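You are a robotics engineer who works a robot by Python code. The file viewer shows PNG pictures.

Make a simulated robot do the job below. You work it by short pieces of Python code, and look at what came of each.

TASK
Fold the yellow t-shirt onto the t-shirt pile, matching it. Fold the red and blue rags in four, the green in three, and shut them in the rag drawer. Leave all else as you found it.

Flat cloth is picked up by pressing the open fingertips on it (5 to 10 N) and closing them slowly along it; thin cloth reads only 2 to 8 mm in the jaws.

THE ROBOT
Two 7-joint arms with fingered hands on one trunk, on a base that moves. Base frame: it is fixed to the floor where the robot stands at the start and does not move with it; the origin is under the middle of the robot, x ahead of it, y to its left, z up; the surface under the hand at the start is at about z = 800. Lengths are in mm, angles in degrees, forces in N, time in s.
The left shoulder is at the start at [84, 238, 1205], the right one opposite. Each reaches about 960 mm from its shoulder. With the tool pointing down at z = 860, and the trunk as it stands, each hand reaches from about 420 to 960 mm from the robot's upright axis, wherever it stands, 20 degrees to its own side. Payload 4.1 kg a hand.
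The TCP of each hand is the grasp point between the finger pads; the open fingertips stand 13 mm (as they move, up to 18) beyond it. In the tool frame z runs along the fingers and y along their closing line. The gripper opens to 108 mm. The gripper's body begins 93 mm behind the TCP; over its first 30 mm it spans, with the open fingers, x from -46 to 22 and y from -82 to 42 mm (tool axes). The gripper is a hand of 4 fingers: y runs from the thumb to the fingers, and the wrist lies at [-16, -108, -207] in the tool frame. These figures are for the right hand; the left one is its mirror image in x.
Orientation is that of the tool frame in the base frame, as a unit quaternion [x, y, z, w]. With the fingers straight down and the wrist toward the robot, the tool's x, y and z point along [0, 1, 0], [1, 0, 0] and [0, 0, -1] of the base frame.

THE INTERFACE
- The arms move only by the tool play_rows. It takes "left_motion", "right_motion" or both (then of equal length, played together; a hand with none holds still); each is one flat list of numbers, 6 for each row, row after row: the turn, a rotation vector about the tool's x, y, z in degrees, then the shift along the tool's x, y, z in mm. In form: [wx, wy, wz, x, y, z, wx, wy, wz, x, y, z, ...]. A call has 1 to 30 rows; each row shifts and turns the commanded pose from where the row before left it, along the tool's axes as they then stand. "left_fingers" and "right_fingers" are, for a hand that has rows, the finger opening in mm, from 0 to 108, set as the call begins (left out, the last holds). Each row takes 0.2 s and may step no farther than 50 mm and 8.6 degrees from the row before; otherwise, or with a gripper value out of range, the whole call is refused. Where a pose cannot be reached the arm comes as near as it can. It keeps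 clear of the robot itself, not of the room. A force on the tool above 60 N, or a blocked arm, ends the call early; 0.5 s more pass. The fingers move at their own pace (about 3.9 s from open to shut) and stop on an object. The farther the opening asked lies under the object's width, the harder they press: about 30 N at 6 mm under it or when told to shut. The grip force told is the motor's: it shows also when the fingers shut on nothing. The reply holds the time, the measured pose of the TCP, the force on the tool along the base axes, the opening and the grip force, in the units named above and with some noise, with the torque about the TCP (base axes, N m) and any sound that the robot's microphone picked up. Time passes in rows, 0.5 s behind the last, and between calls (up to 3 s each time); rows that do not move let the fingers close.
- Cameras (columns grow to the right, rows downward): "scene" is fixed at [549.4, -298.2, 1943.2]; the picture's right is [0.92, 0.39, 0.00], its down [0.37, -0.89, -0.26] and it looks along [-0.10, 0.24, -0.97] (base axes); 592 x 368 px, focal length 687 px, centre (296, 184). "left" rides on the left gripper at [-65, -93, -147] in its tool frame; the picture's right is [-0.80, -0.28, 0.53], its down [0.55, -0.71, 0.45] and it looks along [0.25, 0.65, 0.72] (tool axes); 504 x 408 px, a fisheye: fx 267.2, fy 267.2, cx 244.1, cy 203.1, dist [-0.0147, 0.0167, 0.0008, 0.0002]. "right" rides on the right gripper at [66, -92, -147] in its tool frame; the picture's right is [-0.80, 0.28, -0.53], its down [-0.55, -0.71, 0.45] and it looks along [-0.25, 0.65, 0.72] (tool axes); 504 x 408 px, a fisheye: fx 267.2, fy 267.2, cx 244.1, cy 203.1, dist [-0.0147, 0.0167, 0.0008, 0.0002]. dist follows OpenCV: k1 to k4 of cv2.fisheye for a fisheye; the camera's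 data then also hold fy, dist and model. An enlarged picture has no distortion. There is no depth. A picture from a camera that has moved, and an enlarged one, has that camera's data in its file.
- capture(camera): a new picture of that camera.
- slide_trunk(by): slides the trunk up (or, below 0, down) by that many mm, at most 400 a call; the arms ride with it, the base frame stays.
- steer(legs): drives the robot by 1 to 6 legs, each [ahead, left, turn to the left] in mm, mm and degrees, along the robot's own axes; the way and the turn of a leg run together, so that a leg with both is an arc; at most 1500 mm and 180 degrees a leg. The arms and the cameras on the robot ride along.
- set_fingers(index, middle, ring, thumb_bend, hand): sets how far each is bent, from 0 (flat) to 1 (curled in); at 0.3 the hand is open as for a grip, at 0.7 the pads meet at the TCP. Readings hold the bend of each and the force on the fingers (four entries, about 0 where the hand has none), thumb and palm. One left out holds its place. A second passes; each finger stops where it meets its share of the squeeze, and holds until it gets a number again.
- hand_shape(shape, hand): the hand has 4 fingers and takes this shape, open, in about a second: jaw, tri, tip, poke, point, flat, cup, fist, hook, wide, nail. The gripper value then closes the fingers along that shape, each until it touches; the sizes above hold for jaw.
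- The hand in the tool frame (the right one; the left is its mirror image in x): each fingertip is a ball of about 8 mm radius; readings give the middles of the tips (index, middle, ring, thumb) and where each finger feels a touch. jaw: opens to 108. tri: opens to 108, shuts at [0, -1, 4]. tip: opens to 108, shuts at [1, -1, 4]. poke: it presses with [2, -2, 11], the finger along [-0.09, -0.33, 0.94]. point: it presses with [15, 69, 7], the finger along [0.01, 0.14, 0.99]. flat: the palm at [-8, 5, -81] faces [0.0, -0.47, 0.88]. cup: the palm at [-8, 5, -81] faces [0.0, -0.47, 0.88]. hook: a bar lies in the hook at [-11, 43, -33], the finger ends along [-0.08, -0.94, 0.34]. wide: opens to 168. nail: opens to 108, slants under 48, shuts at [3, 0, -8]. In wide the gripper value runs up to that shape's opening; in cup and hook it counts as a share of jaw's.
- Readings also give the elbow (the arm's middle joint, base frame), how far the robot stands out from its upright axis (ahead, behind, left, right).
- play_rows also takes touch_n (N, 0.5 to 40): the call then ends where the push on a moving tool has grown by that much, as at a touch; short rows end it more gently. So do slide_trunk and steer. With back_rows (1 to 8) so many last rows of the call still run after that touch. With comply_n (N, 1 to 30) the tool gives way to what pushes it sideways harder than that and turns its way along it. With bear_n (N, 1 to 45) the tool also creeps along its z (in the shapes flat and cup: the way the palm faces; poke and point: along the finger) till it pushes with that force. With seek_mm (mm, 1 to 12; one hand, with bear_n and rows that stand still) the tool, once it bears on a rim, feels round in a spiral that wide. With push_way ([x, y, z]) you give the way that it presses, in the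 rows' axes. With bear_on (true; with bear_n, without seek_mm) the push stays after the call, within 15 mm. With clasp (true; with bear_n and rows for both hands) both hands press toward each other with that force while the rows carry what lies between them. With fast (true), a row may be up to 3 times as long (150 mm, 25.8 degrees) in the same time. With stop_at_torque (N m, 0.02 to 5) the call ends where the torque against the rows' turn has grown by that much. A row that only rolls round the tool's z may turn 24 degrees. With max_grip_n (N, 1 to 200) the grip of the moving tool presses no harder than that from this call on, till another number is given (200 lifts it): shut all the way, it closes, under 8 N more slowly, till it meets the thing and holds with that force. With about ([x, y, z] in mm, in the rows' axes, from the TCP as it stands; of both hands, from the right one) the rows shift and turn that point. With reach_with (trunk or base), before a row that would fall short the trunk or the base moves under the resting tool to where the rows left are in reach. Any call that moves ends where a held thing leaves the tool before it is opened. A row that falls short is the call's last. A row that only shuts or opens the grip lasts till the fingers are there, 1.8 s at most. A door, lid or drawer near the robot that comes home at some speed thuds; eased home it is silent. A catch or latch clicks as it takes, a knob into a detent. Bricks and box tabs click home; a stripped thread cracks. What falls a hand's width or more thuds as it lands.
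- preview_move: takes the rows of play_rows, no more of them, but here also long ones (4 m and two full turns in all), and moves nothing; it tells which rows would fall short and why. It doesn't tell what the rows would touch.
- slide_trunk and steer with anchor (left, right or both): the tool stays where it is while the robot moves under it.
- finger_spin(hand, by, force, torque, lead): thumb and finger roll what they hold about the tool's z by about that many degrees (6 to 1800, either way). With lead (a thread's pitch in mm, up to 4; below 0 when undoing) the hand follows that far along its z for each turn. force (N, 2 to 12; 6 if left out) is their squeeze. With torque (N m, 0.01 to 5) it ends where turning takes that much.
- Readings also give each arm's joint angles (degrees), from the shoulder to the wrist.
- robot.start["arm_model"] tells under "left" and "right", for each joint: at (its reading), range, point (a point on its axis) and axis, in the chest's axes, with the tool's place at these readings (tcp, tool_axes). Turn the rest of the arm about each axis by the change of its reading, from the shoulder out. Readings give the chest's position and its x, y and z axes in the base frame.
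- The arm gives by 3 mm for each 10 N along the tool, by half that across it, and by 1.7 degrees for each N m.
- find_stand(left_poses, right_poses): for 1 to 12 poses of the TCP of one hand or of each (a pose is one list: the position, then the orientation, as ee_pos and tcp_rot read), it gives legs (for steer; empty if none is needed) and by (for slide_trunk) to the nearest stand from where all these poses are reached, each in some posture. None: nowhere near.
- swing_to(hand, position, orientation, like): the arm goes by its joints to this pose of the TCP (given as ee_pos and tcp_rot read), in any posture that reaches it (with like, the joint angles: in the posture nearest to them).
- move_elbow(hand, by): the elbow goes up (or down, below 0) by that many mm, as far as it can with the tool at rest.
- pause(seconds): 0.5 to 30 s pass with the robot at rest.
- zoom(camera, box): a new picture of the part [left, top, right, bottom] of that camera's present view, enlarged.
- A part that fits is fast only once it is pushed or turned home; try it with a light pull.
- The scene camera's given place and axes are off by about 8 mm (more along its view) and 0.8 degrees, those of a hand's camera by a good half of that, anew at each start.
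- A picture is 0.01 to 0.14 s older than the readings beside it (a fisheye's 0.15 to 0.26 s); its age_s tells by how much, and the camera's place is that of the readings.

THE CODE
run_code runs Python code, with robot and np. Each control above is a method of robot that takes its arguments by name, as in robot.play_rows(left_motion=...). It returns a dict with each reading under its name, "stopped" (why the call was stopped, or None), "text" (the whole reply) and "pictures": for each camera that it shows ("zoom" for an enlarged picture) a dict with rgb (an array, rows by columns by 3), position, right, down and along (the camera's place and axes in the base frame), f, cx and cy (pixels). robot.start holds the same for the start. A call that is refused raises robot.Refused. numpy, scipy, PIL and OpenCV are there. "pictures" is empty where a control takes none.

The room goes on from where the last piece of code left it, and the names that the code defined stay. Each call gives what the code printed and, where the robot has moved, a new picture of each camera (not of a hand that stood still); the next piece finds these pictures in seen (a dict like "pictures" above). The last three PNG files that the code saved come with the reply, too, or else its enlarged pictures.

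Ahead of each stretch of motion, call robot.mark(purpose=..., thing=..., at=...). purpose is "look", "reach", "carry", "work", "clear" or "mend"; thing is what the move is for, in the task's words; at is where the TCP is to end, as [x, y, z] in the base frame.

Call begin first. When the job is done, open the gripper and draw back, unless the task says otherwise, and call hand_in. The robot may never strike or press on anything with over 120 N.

Request:
begin()

```text
The code runs in /workdir/runs/start0.
time_s: 0.0
left_ee_pos: [655.9, 200.8, 916.2]
left_tcp_rot: [0.707, 0.707, -0.001, -0.001]
left_wrist_force: [0.0, 0.0, 0.0]
left_ft_torque: [0.0, 0.0, 0.0]
left_finger_gap: 107.6
left_grip_force: 0.1
left_shape: jaw
left_bend: [0.3, 0.3, 0.3, 0.3]
left_finger forces: [0.1, 0.1, 0.0, 0.1, 0.0, 0.0]
left_fingertips: [[-9.0, 61.2, 4.4], [10.2, 62.2, 4.2], [27.7, 61.7, 0.4], [6.8, -61.3, 2.5]]
left_joint angles: [41.1, 44.4, -42.7, 116.1, 30.8, -88.0, 59.7]
left_elbow: [332.0, 460.0, 1014.0]
right_ee_pos: [505.2, -242.6, 965.1]
right_tcp_rot: [0.707, 0.707, -0.001, -0.001]
right_wrist_force: [0.0, 0.0, 0.0]
right_ft_torque: [0.0, 0.0, 0.0]
right_finger_gap: 108.0
right_grip_force: 0.0
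right_shape: jaw
right_bend: [0.3, 0.3, 0.3, 0.3]
right_finger forces: [0.0, 0.0, 0.0, 0.0, 0.1, 0.1]
right_fingertips: [[8.6, 60.3, 3.3], [-10.1, 61.2, 4.5], [-27.9, 62.3, -0.2], [-7.1, -61.2, 2.0]]
right_joint angles: [23.1, 34.7, -19.5, 144.3, 25.8, -115.5, 47.9]
right_elbow: [251.0, -436.0, 921.0]
trunk travel left (down, up): [-707.0, 233.0]
robot x, y, heading: [-0.9, 1.6, -0.2]
stands out: [740.0, 290.0, 540.0, 520.0]
chest position: [4.4, -0.0, 1199.8]
chest axes: [[1.0, 0.0, -0.0036], [0.0, 1.0, 0.0], [0.0036, 0.0, 1.0]]
at 0 s; pictures: scene, right, left
```

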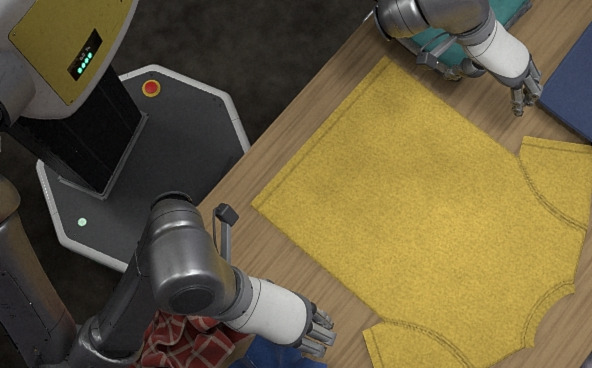

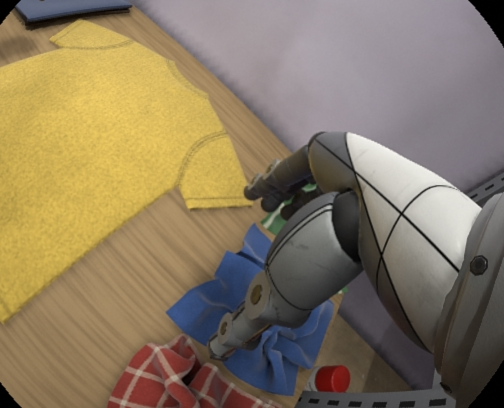

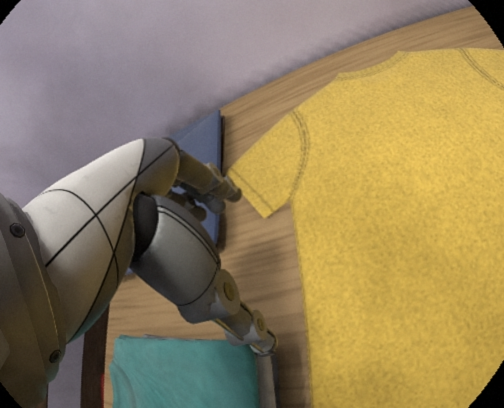

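```python
import json
s=robot.start
print(s.keys())
for k,p in s['pictures'].items():
    print(k,{a:(b if a!='rgb' else b.shape) for a,b in p.items()})
print(s['arm_model'])
from PIL import Image
for k,p in s['pictures'].items():
    im=Image.fromarray(p['rgb']); im=im.resize((im.width*2,im.height*2),Image.LANCZOS); im.save(f'{k}0.png')
```

```text
dict_keys(['stopped', 'text', 'time_s', 'left_ee_pos', 'left_tcp_rot', 'left_wrist_force', 'left_ft_torque', 'left_finger_gap', 'left_grip_force', 'left_shape', 'left_bend', 'left_finger forces', 'left_fingertips', 'left_joint angles', 'left_elbow', 'right_ee_pos', 'right_tcp_rot', 'right_wrist_force', 'right_ft_torque', 'right_finger_gap', 'right_grip_force', 'right_shape', 'right_bend', 'right_finger forces', 'right_fingertips', 'right_joint angles', 'right_elbow', 'trunk travel left (down, up)', 'robot x, y, heading', 'stands out', 'chest position', 'chest axes', 'pictures', 'arm_model'])
scene {'position': array([ 549.4, -298.2, 1943.2]), 'right': array([0.9219, 0.3874, 0.    ]), 'down': array([ 0.3743, -0.8908, -0.2576]), 'along': array([-0.0998,  0.2375, -0.9662]), 'f': 686.7, 'cx': 296.0, 'cy': 184.0, 'age_s': 0.051, 'rgb': (368, 592, 3)}
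right {'position': array([ 412.9, -176.6, 1112.8]), 'right': array([ 0.2839, -0.7981,  0.5314]), 'down': array([-0.7071, -0.5486, -0.4459]), 'along': array([ 0.6475, -0.2491, -0.7202]), 'f': 267.2, 'cx': 244.1, 'cy': 203.1, 'fy': 267.2, 'dist': array([-0.0147,  0.0167,  0.0008,  0.0002]), 'model': 'fisheye', 'age_s': 0.212, 'rgb': (408, 504, 3)}
left {'position': array([ 563.6,  135.2, 1064.9]), 'right': array([-0.2845, -0.7976, -0.5319]), 'down': array([-0.7061,  0.5496, -0.4465]), 'along': array([ 0.6484,  0.2487, -0.7196]), 'f': 267.2, 'cx': 244.1, 'cy': 203.1, 'fy': 267.2, 'dist': array([-0.0147,  0.0167,  0.0008,  0.0002]), 'model': 'fisheye', 'age_s': 0.194, 'rgb': (408, 504, 3)}
{'left': {'at': [41.13, 44.37, -42.69, 116.07, 30.78, -87.99, 59.71], 'range': [[-66.0, 170.0], [-23.0, 147.0], [-147.0, 147.0], [2.0, 144.0], [-164.0, 164.0], [-115.0, 115.0], [-172.0, 172.0]], 'point': [[65.6, 165.7, 0.5], [79.9, 237.7, 5.7], [147.3, 310.5, -52.1], [328.5, 460.1, -184.9], [400.3, 377.9, -168.8], [539.8, 217.1, -72.3], [573.1, 217.1, -116.0]], 'axis': [[0.0011, -0.9553, -0.2955], [0.7509, -0.1944, 0.6311], [-0.587, -0.6344, 0.503], [-0.2867, -0.4182, -0.8619], [-0.4221, 0.8628, -0.2782], [-0.6864, -0.5047, -0.5236], [-0.6066, 0.0002, 0.795]], 'slides': [False, False, False, False, False, False, False], 'tcp': [649.2, 200.8, -278.6], 'tool_axes': [[-0.0001, 1.0, -0.0003], [1.0, 0.0001, 0.0059], [0.0059, -0.0003, -1.0]]}, 'right': {'at': [23.14, 34.73, -19.54, 144.33, 25.78, -115.46, 47.86], 'range': [[-66.0, 170.0], [-23.0, 147.0], [-147.0, 147.0], [2.0, 144.0], [-164.0, 164.0], [-115.0, 115.0], [-172.0, 172.0]], 'point': [[65.6, -165.6, 0.5], [74.2, -238.7, 2.2], [117.5, -301.6, -83.6], [247.2, -436.0, -278.4], [300.8, -365.3, -212.8], [389.0, -258.7, -24.4], [422.3, -258.7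, -68.2]], 'axis': [[-0.0011, -0.9553, 0.2955], [-0.9182, -0.1161, -0.3787], [0.3774, -0.547, -0.7472], [0.1937, -0.7424, 0.6413], [0.2215, 0.6699, 0.7086], [0.59, -0.6706, 0.4496], [0.6058, -0.0004, -0.7956]], 'slides': [False, False, False, False, False, False, False], 'tcp': [498.2, -242.6, -230.8], 'tool_axes': [[-0.0001, 1.0, -0.0005], [1.0, 0.0001, 0.005], [0.005, -0.0005, -1.0]]}}
at 0 s; pictures: scene0.png, right0.png, left0.png
```

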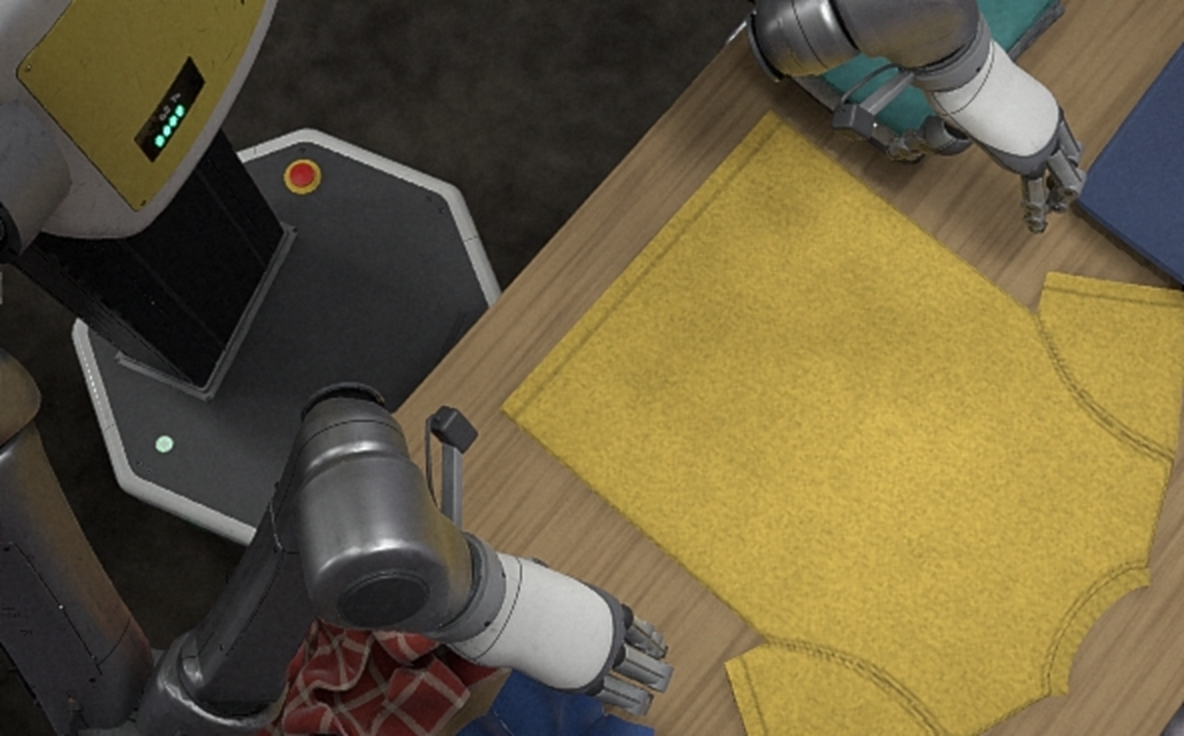

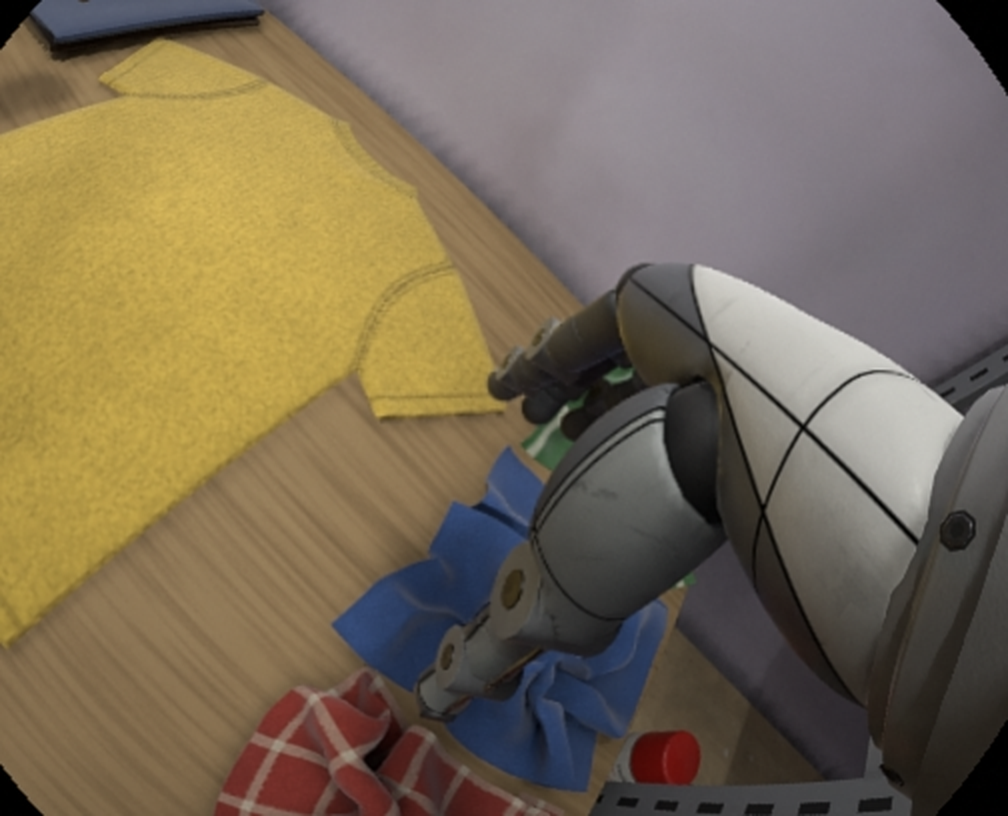

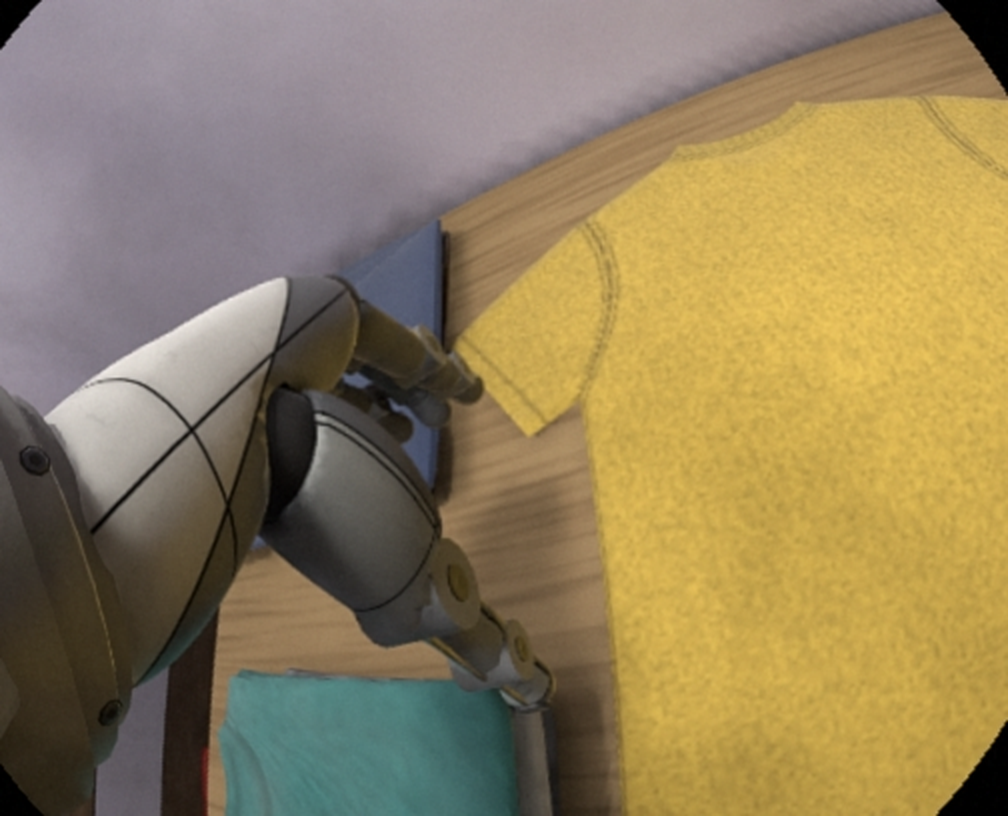

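```python
import cv2
from PIL import Image, ImageDraw
from scipy.spatial.transform import Rotation as Rot
def proj(p,P):
    P=np.asarray(P,float); d=P-np.array(p['position'])
    x=d@np.array(p['right']); y=d@np.array(p['down']); z=d@np.array(p['along'])
    if p.get('model')=='fisheye':
        r=np.hypot(x,y); th=np.arctan2(r,z); k=p['dist']
        td=th*(1+k[0]*th**2+k[1]*th**4+k[2]*th**6+k[3]*th**8)
        sc=td/np.maximum(r,1e-9)
        u=p['f']*x*sc+p['cx']; v=p.get('fy',p['f'])*y*sc+p['cy']
        bad=th>1.35
    else:
        u=p['f']*x/z+p['cx']; v=p['f']*y/z+p['cy']; bad=z<=0
    u=np.where(bad,-1e4,u); v=np.where(bad,-1e4,v)
    return np.stack([u,v],-1)
def ray(p,u,v):
    x=(u-p['cx'])/p['f']; y=(v-p['cy'])/p.get('fy',p['f'])
    if p.get('model')=='fisheye':
        td=np.hypot(x,y); k=p['dist']; th=td
        for i in range(20):
            th=td/(1+k[0]*th**2+k[1]*th**4+k[2]*th**6+k[3]*th**8)
        s=np.sin(th)/max(td,1e-9); d=np.array([x*s,y*s,np.cos(th)])
    else:
        d=np.array([x,y,1.]); d/=np.linalg.norm(d)
    return d[0]*np.array(p['right'])+d[1]*np.array(p['down'])+d[2]*np.array(p['along'])
def hit(p,u,v,z=800):
    d=ray(p,u,v); o=np.array(p['position']); return o+d*(z-o[2])/d[2]
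def tri(obs):
    A=np.zeros((3,3)); b=np.zeros(3)
    for p,u,v in obs:
        d=ray(p,u,v); M=np.eye(3)-np.outer(d,d); A+=M; b+=M@np.array(p['position'])
    X=np.linalg.solve(A,b)
    res=[float(np.linalg.norm(np.cross(X-np.array(p['position']),ray(p,u,v)))) for p,u,v in obs]
    return X.round(1),np.round(res,1)
def ortho(p,x0=200,x1=1100,y0=-650,y1=650,z=800,s=1.0,name=None,grid=100,pts=None):
    # up = +x, left = +y
    W=int((y1-y0)*s); H=int((x1-x0)*s)
    jj,ii=np.meshgrid(np.arange(W),np.arange(H))
    P=np.stack([x1-ii/s,y1-jj/s,np.full(ii.shape,float(z))],-1)
    uv=proj(p,P).astype(np.float32)
    im=cv2.remap(p['rgb'],uv[...,0],uv[...,1],cv2.INTER_CUBIC)
    I=Image.fromarray(im); D=ImageDraw.Draw(I,'RGBA')
    if grid:
        for x in range(int(np.ceil(x0/grid)*grid),x1+1,grid):
            D.line([(0,(x1-x)*s),(W,(x1-x)*s)],fill=(255,255,255,70)); D.text((2,(x1-x)*s+1),str(x),fill=(255,255,255,255))
        for y in range(int(np.ceil(y0/grid)*grid),y1+1,grid):
            D.line([((y1-y)*s,0),((y1-y)*s,H)],fill=(255,255,255,70)); D.text(((y1-y)*s+2,2),str(y),fill=(255,255,255,255))
    if pts is not None:
        for q in pts:
            a,b=(y1-q[1])*s,(x1-q[0])*s; D.ellipse([a-3,b-3,a+3,b+3],outline=(255,0,255,255))
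    if name: I.save(name)
    return I
S0=robot.start['pictures']
for k in S0: ortho(S0[k],name=f'o_{k}.png',s=0.9)
```

```text
at 0 s; pictures: o_scene.png, o_right.png, o_left.png
```

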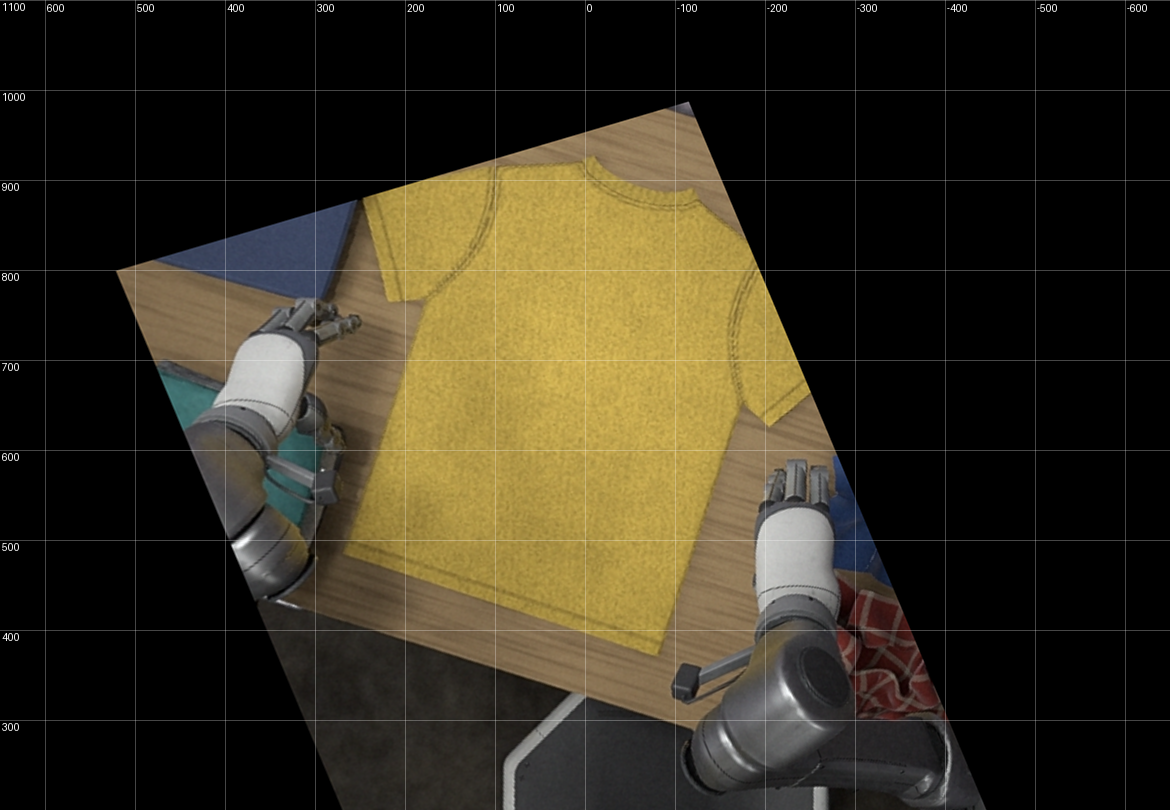

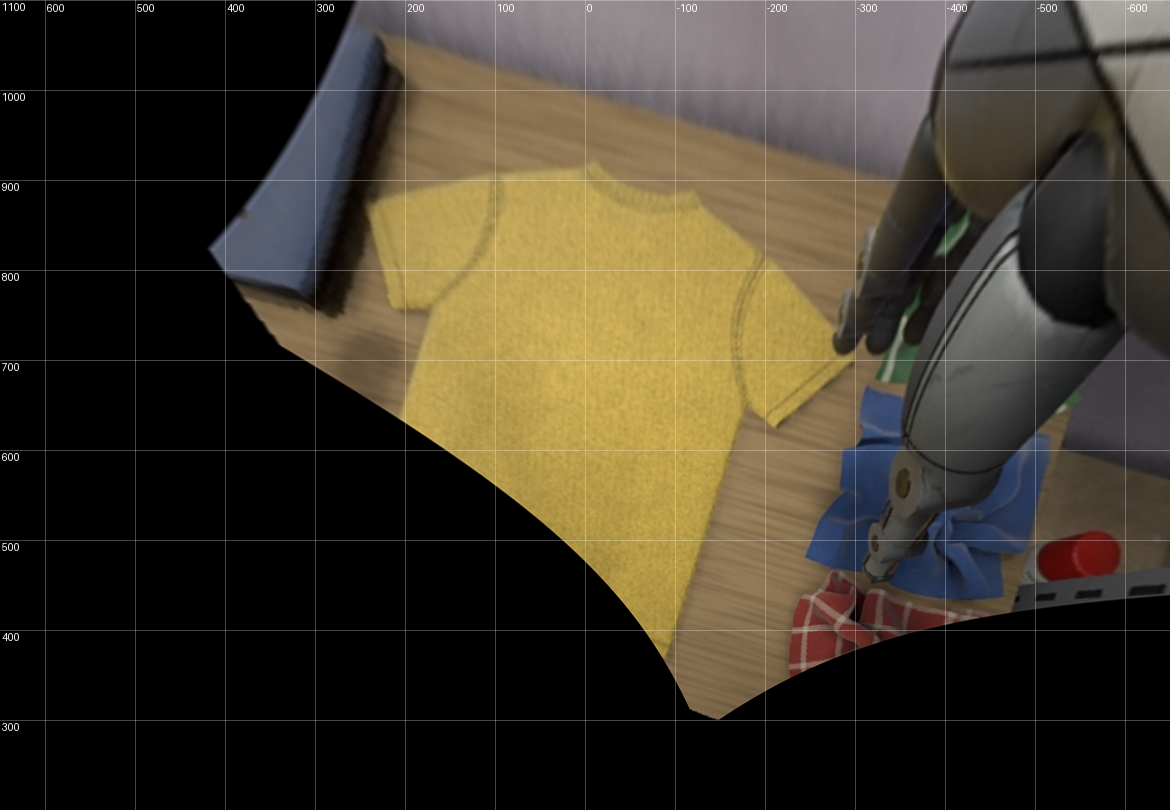

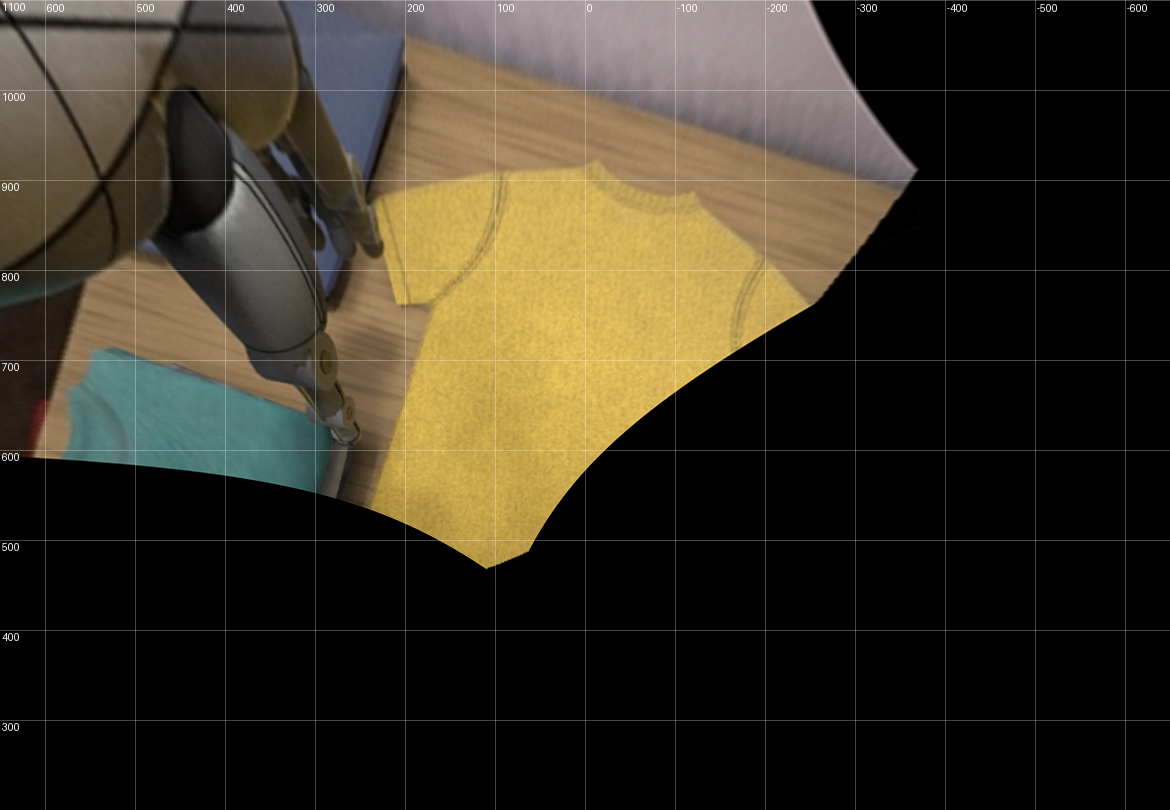

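```python
z1=robot.zoom(camera='left',box=[60,280,300,408])
z2=robot.zoom(camera='right',box=[230,260,470,408])
z3=robot.zoom(camera='scene',box=[340,0,592,150])
for i,z in enumerate([z1,z2,z3]):
    p=z['pictures']['zoom']; print(p['rgb'].shape,{a:b for a,b in p.items() if a!='rgb'})
    Image.fromarray(p['rgb']).save(f'z{i}.png')
```

```text
(504, 504, 3) {'position': array([ 563.6,  135.2, 1064.9]), 'right': array([-0.2845, -0.7976, -0.5319]), 'down': array([-0.7061,  0.5496, -0.4465]), 'along': array([ 0.6484,  0.2487, -0.7196]), 'f': 366.9, 'cx': 405.0, 'cy': -29.0, 'age_s': 0.194}
(504, 504, 3) {'position': array([ 412.9, -176.6, 1112.8]), 'right': array([ 0.2839, -0.7981,  0.5314]), 'down': array([-0.7071, -0.5486, -0.4459]), 'along': array([ 0.6475, -0.2491, -0.7202]), 'f': 227.9, 'cx': 15.0, 'cy': 15.0, 'age_s': 0.212}
(368, 592, 3) {'position': array([ 549.4, -298.2, 1943.2]), 'right': array([0.9219, 0.3874, 0.    ]), 'down': array([ 0.3743, -0.8908, -0.2576]), 'along': array([-0.0998,  0.2375, -0.9662]), 'f': 1613.2, 'cx': -103.4, 'cy': 432.3, 'age_s': 0.051}
at 0 s; pictures: z0.png, z1.png, z2.png
```

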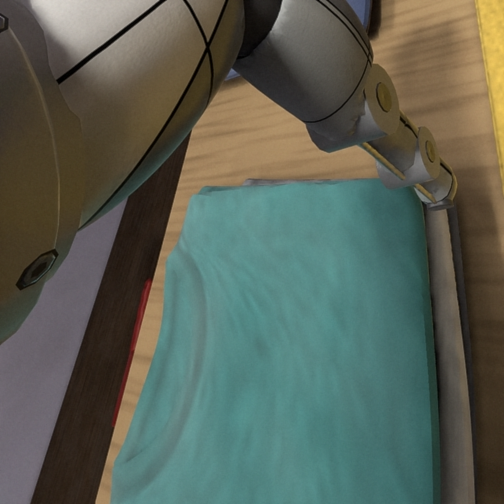

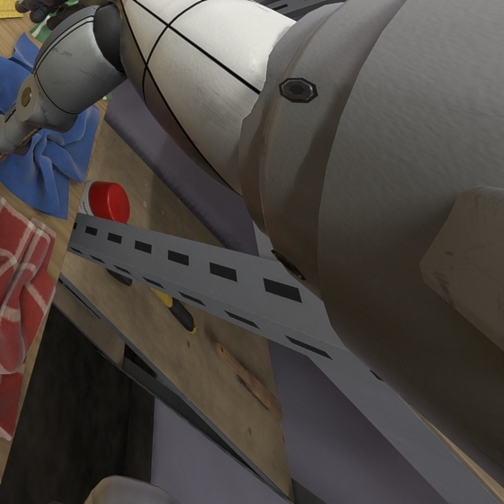

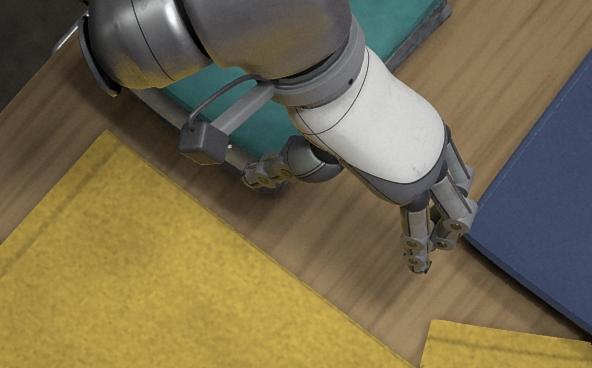

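```python
def zm(cam,box,name,sc=2):
    z=robot.zoom(camera=cam,box=box); p=z['pictures']['zoom']
    im=Image.fromarray(p['rgb']); im=im.resize((int(im.width*sc),int(im.height*sc)),Image.LANCZOS); im.save(name); return p
za=zm('left',[0,200,504,408],'z0.png')
zb=zm('right',[0,200,400,408],'z1.png')
zc=zm('scene',[320,0,420,62],'z2.png')
```

```text
at 0 s; pictures: z0.png, z1.png, z2.png
```

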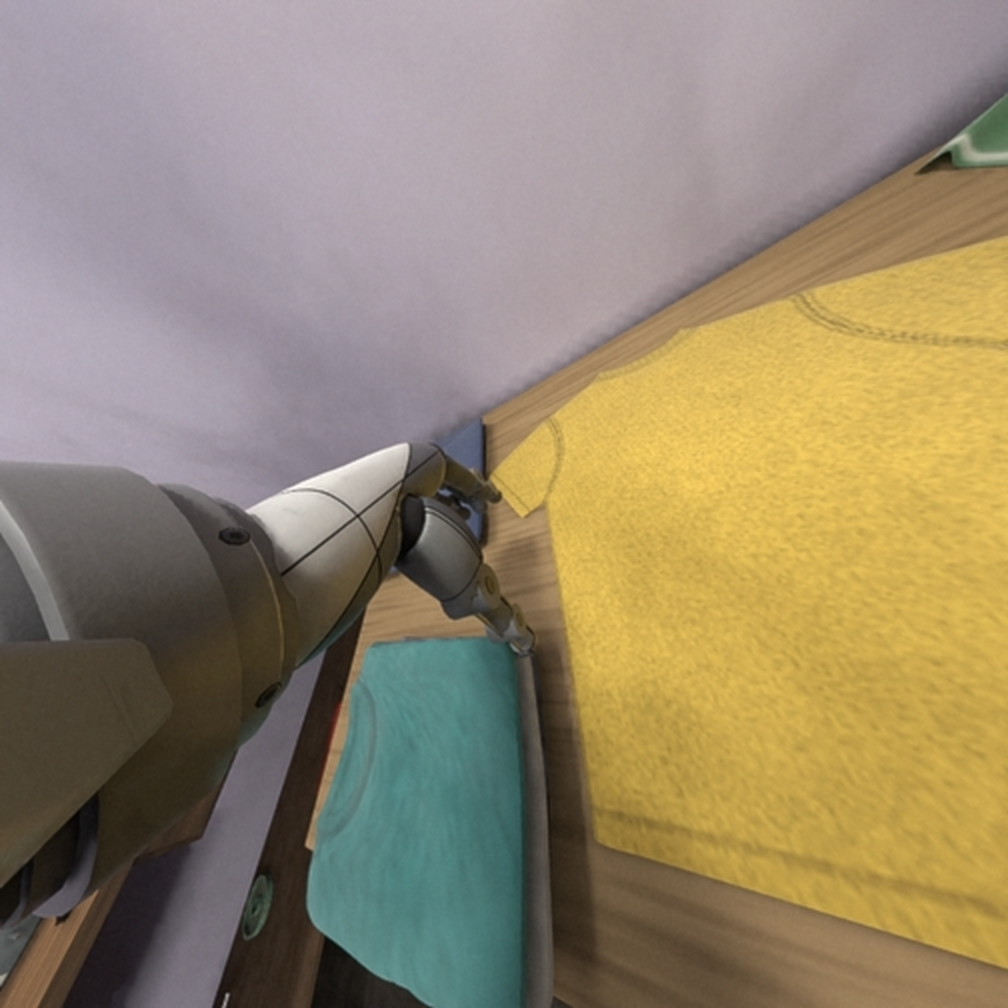

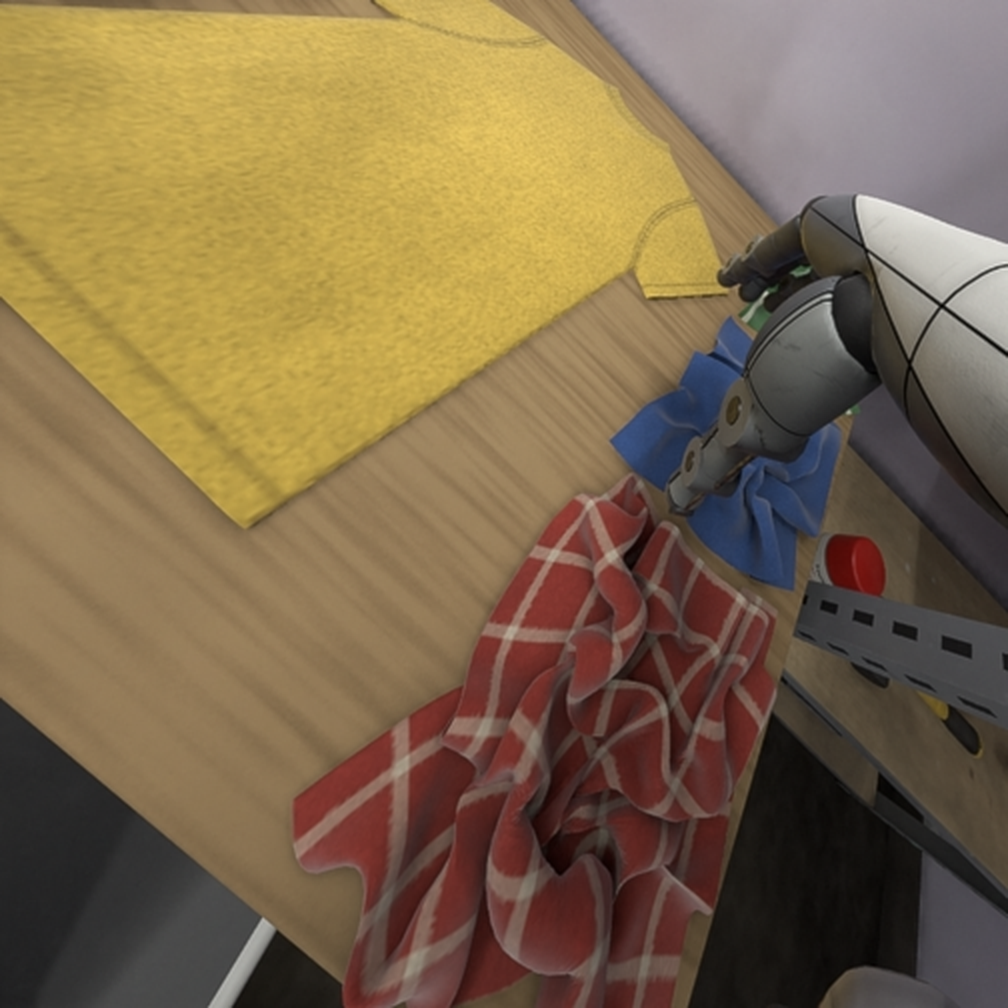

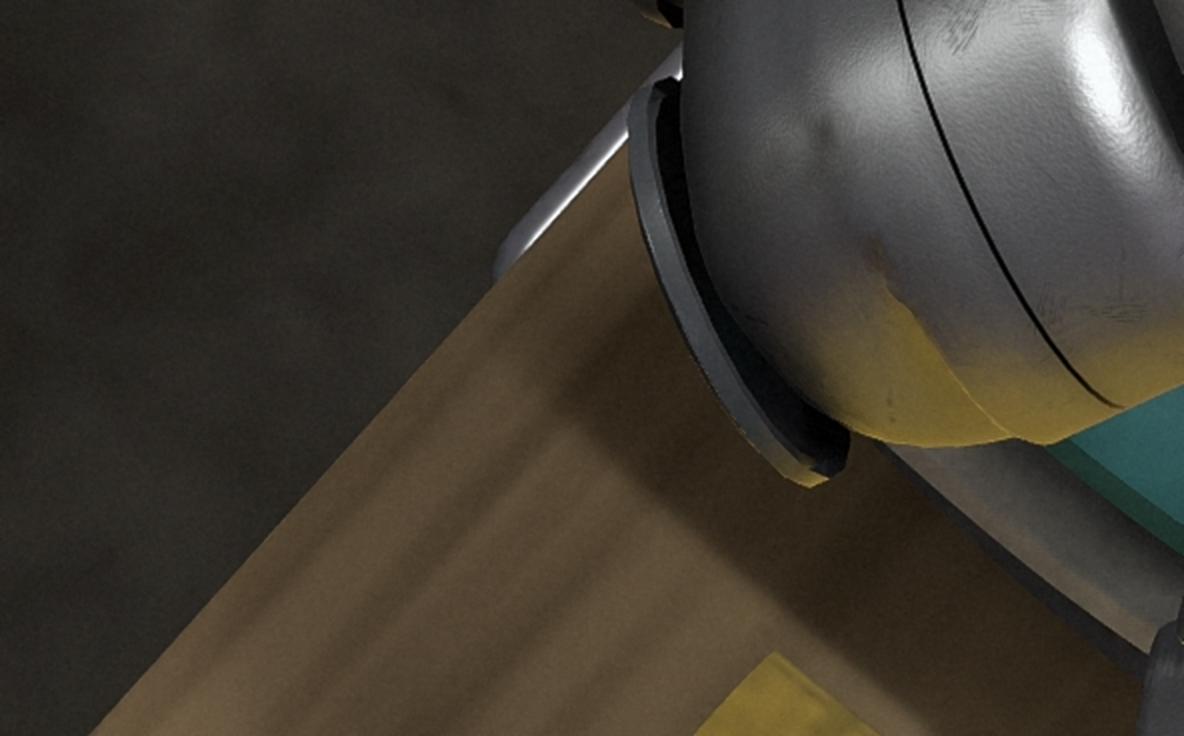

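```python
# table edge from scene picture
sc=S0['scene']
a=hit(sc,198,207); b=hit(sc,361,24)
print(a,b,np.degrees(np.arctan2(a[0]-b[0],b[1]-a[1])))
TH=np.radians(-16.6)
RT=np.array([[np.cos(TH),-np.sin(TH),0],[np.sin(TH),np.cos(TH),0],[0,0,1]])
def T2B(p): return np.asarray(p,float)@RT.T
def B2T(p): return np.asarray(p,float)@RT
def orthoT(p,x0=250,x1=1050,y0=-550,y1=850,z=800,s=0.9,name=None,grid=100,pts=None):
    W=int((y1-y0)*s); H=int((x1-x0)*s)
    jj,ii=np.meshgrid(np.arange(W),np.arange(H))
    P=T2B(np.stack([x1-ii/s,y1-jj/s,np.full(ii.shape,float(z))],-1))
    uv=proj(p,P).astype(np.float32)
    im=cv2.remap(p['rgb'],uv[...,0],uv[...,1],cv2.INTER_CUBIC)
    I=Image.fromarray(im); D=ImageDraw.Draw(I,'RGBA')
    if grid:
        for x in range(int(np.ceil(x0/grid)*grid),x1+1,grid):
            D.line([(0,(x1-x)*s),(W,(x1-x)*s)],fill=(255,255,255,70)); D.text((2,(x1-x)*s+1),str(x),fill=(255,255,255,255))
        for y in range(int(np.ceil(y0/grid)*grid),y1+1,grid):
            D.line([((y1-y)*s,0),((y1-y)*s,H)],fill=(255,255,255,70)); D.text(((y1-y)*s+2,2),str(y),fill=(255,255,255,255))
    if pts is not None:
        for q in pts:
            a,b=(y1-q[1])*s,(x1-q[0])*s; D.ellipse([a-3,b-3,a+3,b+3],outline=(255,0,255,255))
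    if name: I.save(name)
    return I
orthoT(za,name='a.png');orthoT(zb,name='b.png');orthoT(sc,name='c.png')
```

```text
[ 292.7747561  -119.50385573  800.        ] [423.56152499 309.52445153 800.        ] -16.953535865434304
at 0 s; pictures: a.png, b.png, c.png
```

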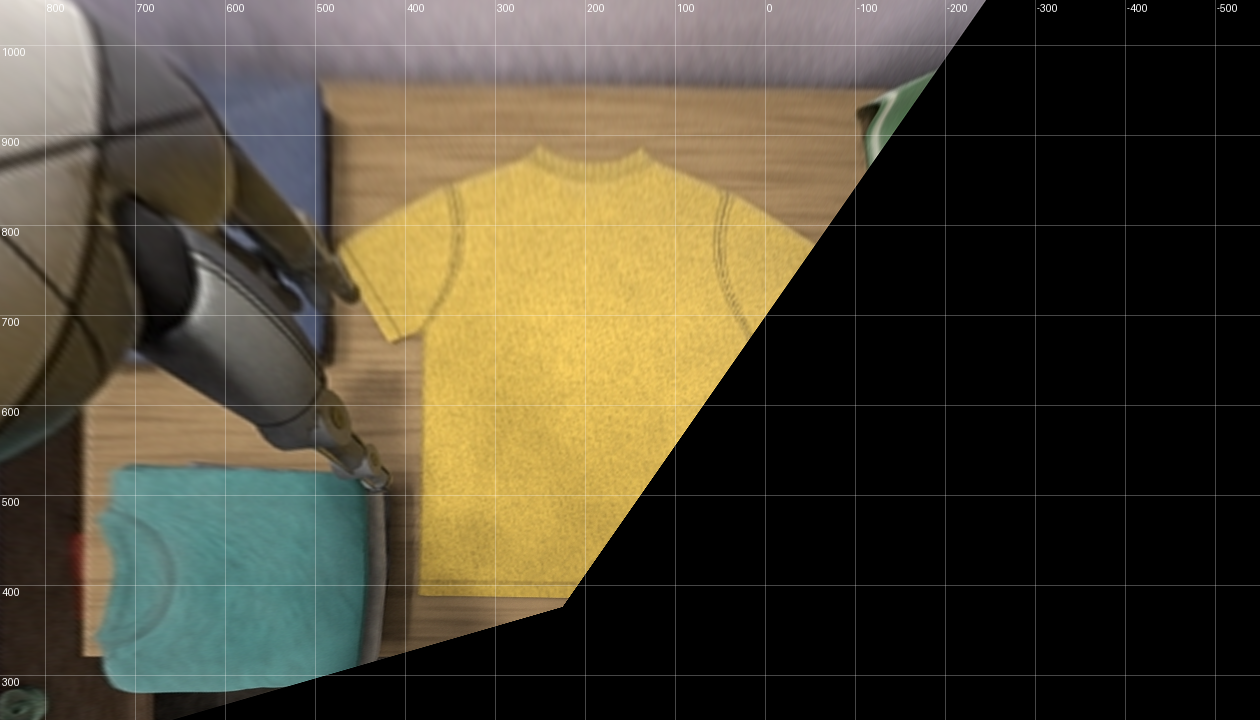

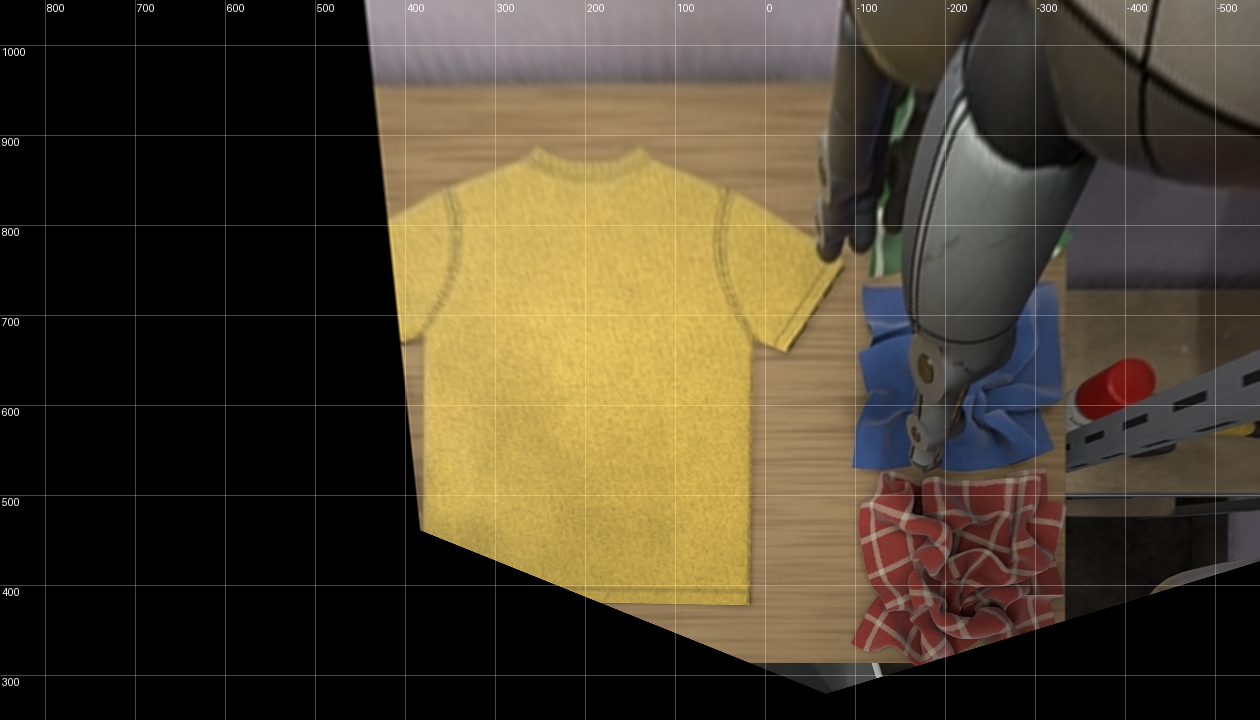

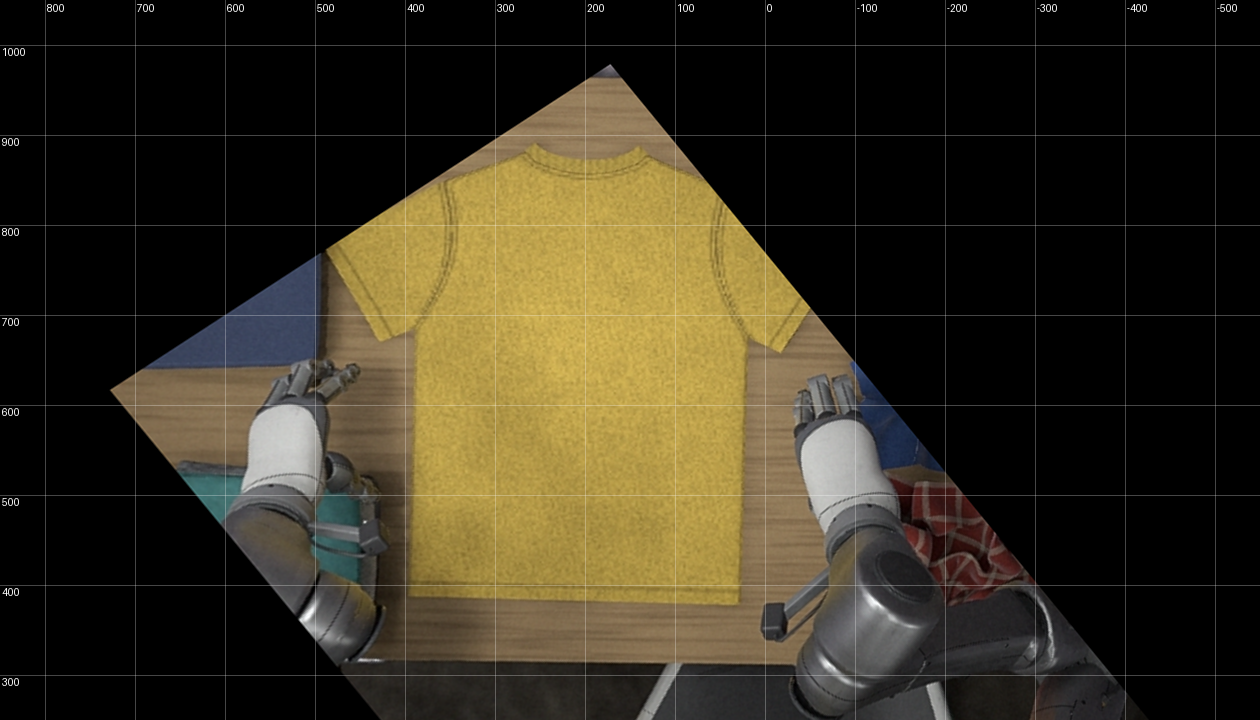

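```python
from scipy.optimize import least_squares
from scipy.spatial.transform import Slerp
AM=robot.start['arm_model']
last=dict(robot.start)
def fk_chest(h,q):
    m=AM[h]; R=np.eye(3); t=np.zeros(3); pts=[]
    for i in range(7):
        a=np.array(m['axis'][i]); p=np.array(m['point'][i])
        pts.append(R@p+t)
        Ri=Rot.from_rotvec(a/np.linalg.norm(a)*np.radians(q[i]-m['at'][i])).as_matrix()
        ti=p-Ri@p
        t=R@ti+t; R=R@Ri
    return R@np.array(m['tcp'])+t, R@np.array(m['tool_axes']).T, np.array(pts)
def chest_now(r=None):
    r=r or last
    return np.array(r['chest position']),np.array(r['chest axes']).T
def chest_at(xT,yT,headT,z=1200):
    a=TH+np.radians(headT); R=Rot.from_euler('z',a).as_matrix()
    return T2B([xT,yT,z])+R@np.array([4.4,0,0]),R
def ik(h,pos,R,chest,q0=None,w0=0.02):
    cp,cR=chest; pl=cR.T@(np.array(pos)-cp); Rl=cR.T@R
    rg=np.array(AM[h]['range']); q0=np.array(q0 if q0 is not None else AM[h]['at'],float)
    q0=np.clip(q0,rg[:,0]+1,rg[:,1]-1)
    def f(q):
        p,Rr,_=fk_chest(h,q)
        return np.r_[p-pl,np.degrees(Rot.from_matrix(Rl.T@Rr).as_rotvec())*3,w0*(q-q0)]
    s=least_squares(f,q0,bounds=(rg[:,0],rg[:,1]))
    e=f(s.x); pts=fk_chest(h,s.x)[2]@cR.T+cp
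    return s.x,np.linalg.norm(e[:3]),np.linalg.norm(e[3:6])/3,pts
RD=np.array([[0,1,0],[1,0,0],[0,0,-1.]]).T
def ori(yaw=0,pitch=0,roll=0):
    # yaw about z from table-ahead (deg, + = left); pitch + = fingers tilt forward (toward tool y); roll about tool y
    R=Rot.from_euler('z',TH+np.radians(yaw)).as_matrix()@RD
    return R@Rot.from_euler('x',-pitch,degrees=True).as_matrix()@Rot.from_euler('y',roll,degrees=True).as_matrix()
print(ori(0,30)[:,2], ori(0,0,20)[:,2])
for h in ['left','right']:
    p,R,pts=fk_chest(h,last[h+'_joint angles']); cp,cR=chest_now(); print(cR@p+cp,last[h+'_ee_pos'],(pts@cR.T+cp).round())
def chk(h,pT,yaw,ch,pitch=0,roll=0,q0=None):
    q,e,ea,pts=ik(h,T2B(pT),ori(yaw,pitch,roll),ch,q0)
    print(h,pT,yaw,'err %.0f %.0f'%(e,ea),q.round(),'elbow',B2T(pts[3]).round(),'wrist',B2T(pts[5]).round()); return q
ch=chest_at(-50,198,0)
for yaw in [0,45,90]:
    chk('right',[395,372,812],yaw,ch); chk('right',[395,222,812],yaw,ch)
for yaw in [0,-45,-90,-120]:
    chk('left',[745,450,812],yaw,ch); chk('left',[745,150,812],yaw,ch)
```

```text
[ 0.47916129 -0.14284418 -0.8660254 ] [ 0.09771118  0.32776562 -0.93969262]
[652.29161152 201.01138347 918.59572195] [655.9, 200.8, 916.2] [[  70.  166. 1200.]
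 [  84.  238. 1205.]
 [ 151.  311. 1147.]
 [ 332.  460. 1014.]
 [ 404.  378. 1029.]
 [ 544.  217. 1125.]
 [ 577.  217. 1082.]]
[ 501.63727561 -242.77464322  966.84684194] [505.2, -242.6, 965.1] [[  70. -166. 1200.]
 [  79. -239. 1202.]
 [ 122. -302. 1116.]
 [ 250. -436.  920.]
 [ 304. -365.  986.]
 [ 393. -259. 1174.]
 [ 427. -259. 1130.]]
right [395, 372, 812] 0 err 0 0 [  32.   -7.  -70.   99.   -9. -107.   77.] elbow [222.  54. 884.] wrist [ 287.  356. 1019.]
right [395, 222, 812] 0 err 0 0 [  22.   10.  -64.  121.  -11. -108.   67.] elbow [184. -68. 852.] wrist [ 287.  206. 1019.]
right [395, 372, 812] 45 err 0 0 [ 32.   3. -65. 110.   9. -86.  37.] elbow [236. -11. 880.] wrist [ 330.  284. 1019.]
right [395, 222, 812] 45 err 0 0 [ 22.  20. -56. 128.  15. -86.  28.] elbow [ 189. -134.  866.] wrist [ 330.  134. 1019.]
right [395, 372, 812] 90 err 0 0 [ 36.   5. -54. 107.  44. -81. -11.] elbow [264. -21. 899.] wrist [ 411.  264. 1019.]
right [395, 222, 812] 90 err 0 0 [ 26.  20. -44. 122.  52. -86. -19.] elbow [ 221. -137.  884.] wrist [ 411.  114. 1019.]
left [745, 450, 812] 0 err 0 0 [ 47.  36. -47.  75.  33. -61.  45.] elbow [ 323.  601. 1013.] wrist [ 637.  466. 1019.]
left [745, 150, 812] 0 err 0 0 [ 62.   6. -60.  53.  25. -64.  63.] elbow [ 375.  384. 1032.] wrist [ 637.  166. 1019.]
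left [745, 450, 812] -45 err 0 0 [ 50.  33. -34.  63.  67. -61. -25.] elbow [ 340.  586. 1027.] wrist [ 680.  538. 1019.]
left [745, 150, 812] -45 err 0 0 [ 63.  10. -52.  52.  54. -52.   1.] elbow [ 384.  409. 1044.] wrist [ 680.  238. 1019.]
left [745, 450, 812] -90 err 10 5 [ 69.  25. -37.  21.  90. -79. -91.] elbow [ 406.  496. 1114.] wrist [ 733.  552. 1024.]
left [745, 150, 812] -90 err 15 6 [ 75.   3. -47.  21.  90. -62. -71.] elbow [ 400.  343. 1114.] wrist [ 722.  264. 1022.]
left [745, 450, 812] -120 err 27 12 [  71.   23.  -44.   21.   90.  -87. -115.] elbow [ 410.  482. 1122.] wrist [ 741.  526. 1038.]
left [745, 150, 812] -120 err 34 15 [ 76.   3. -47.  21.  90. -72. -97.] elbow [ 401.  338. 1120.] wrist [ 723.  255. 1034.]
at 0 s; pictures: none, as the robot has not moved
```

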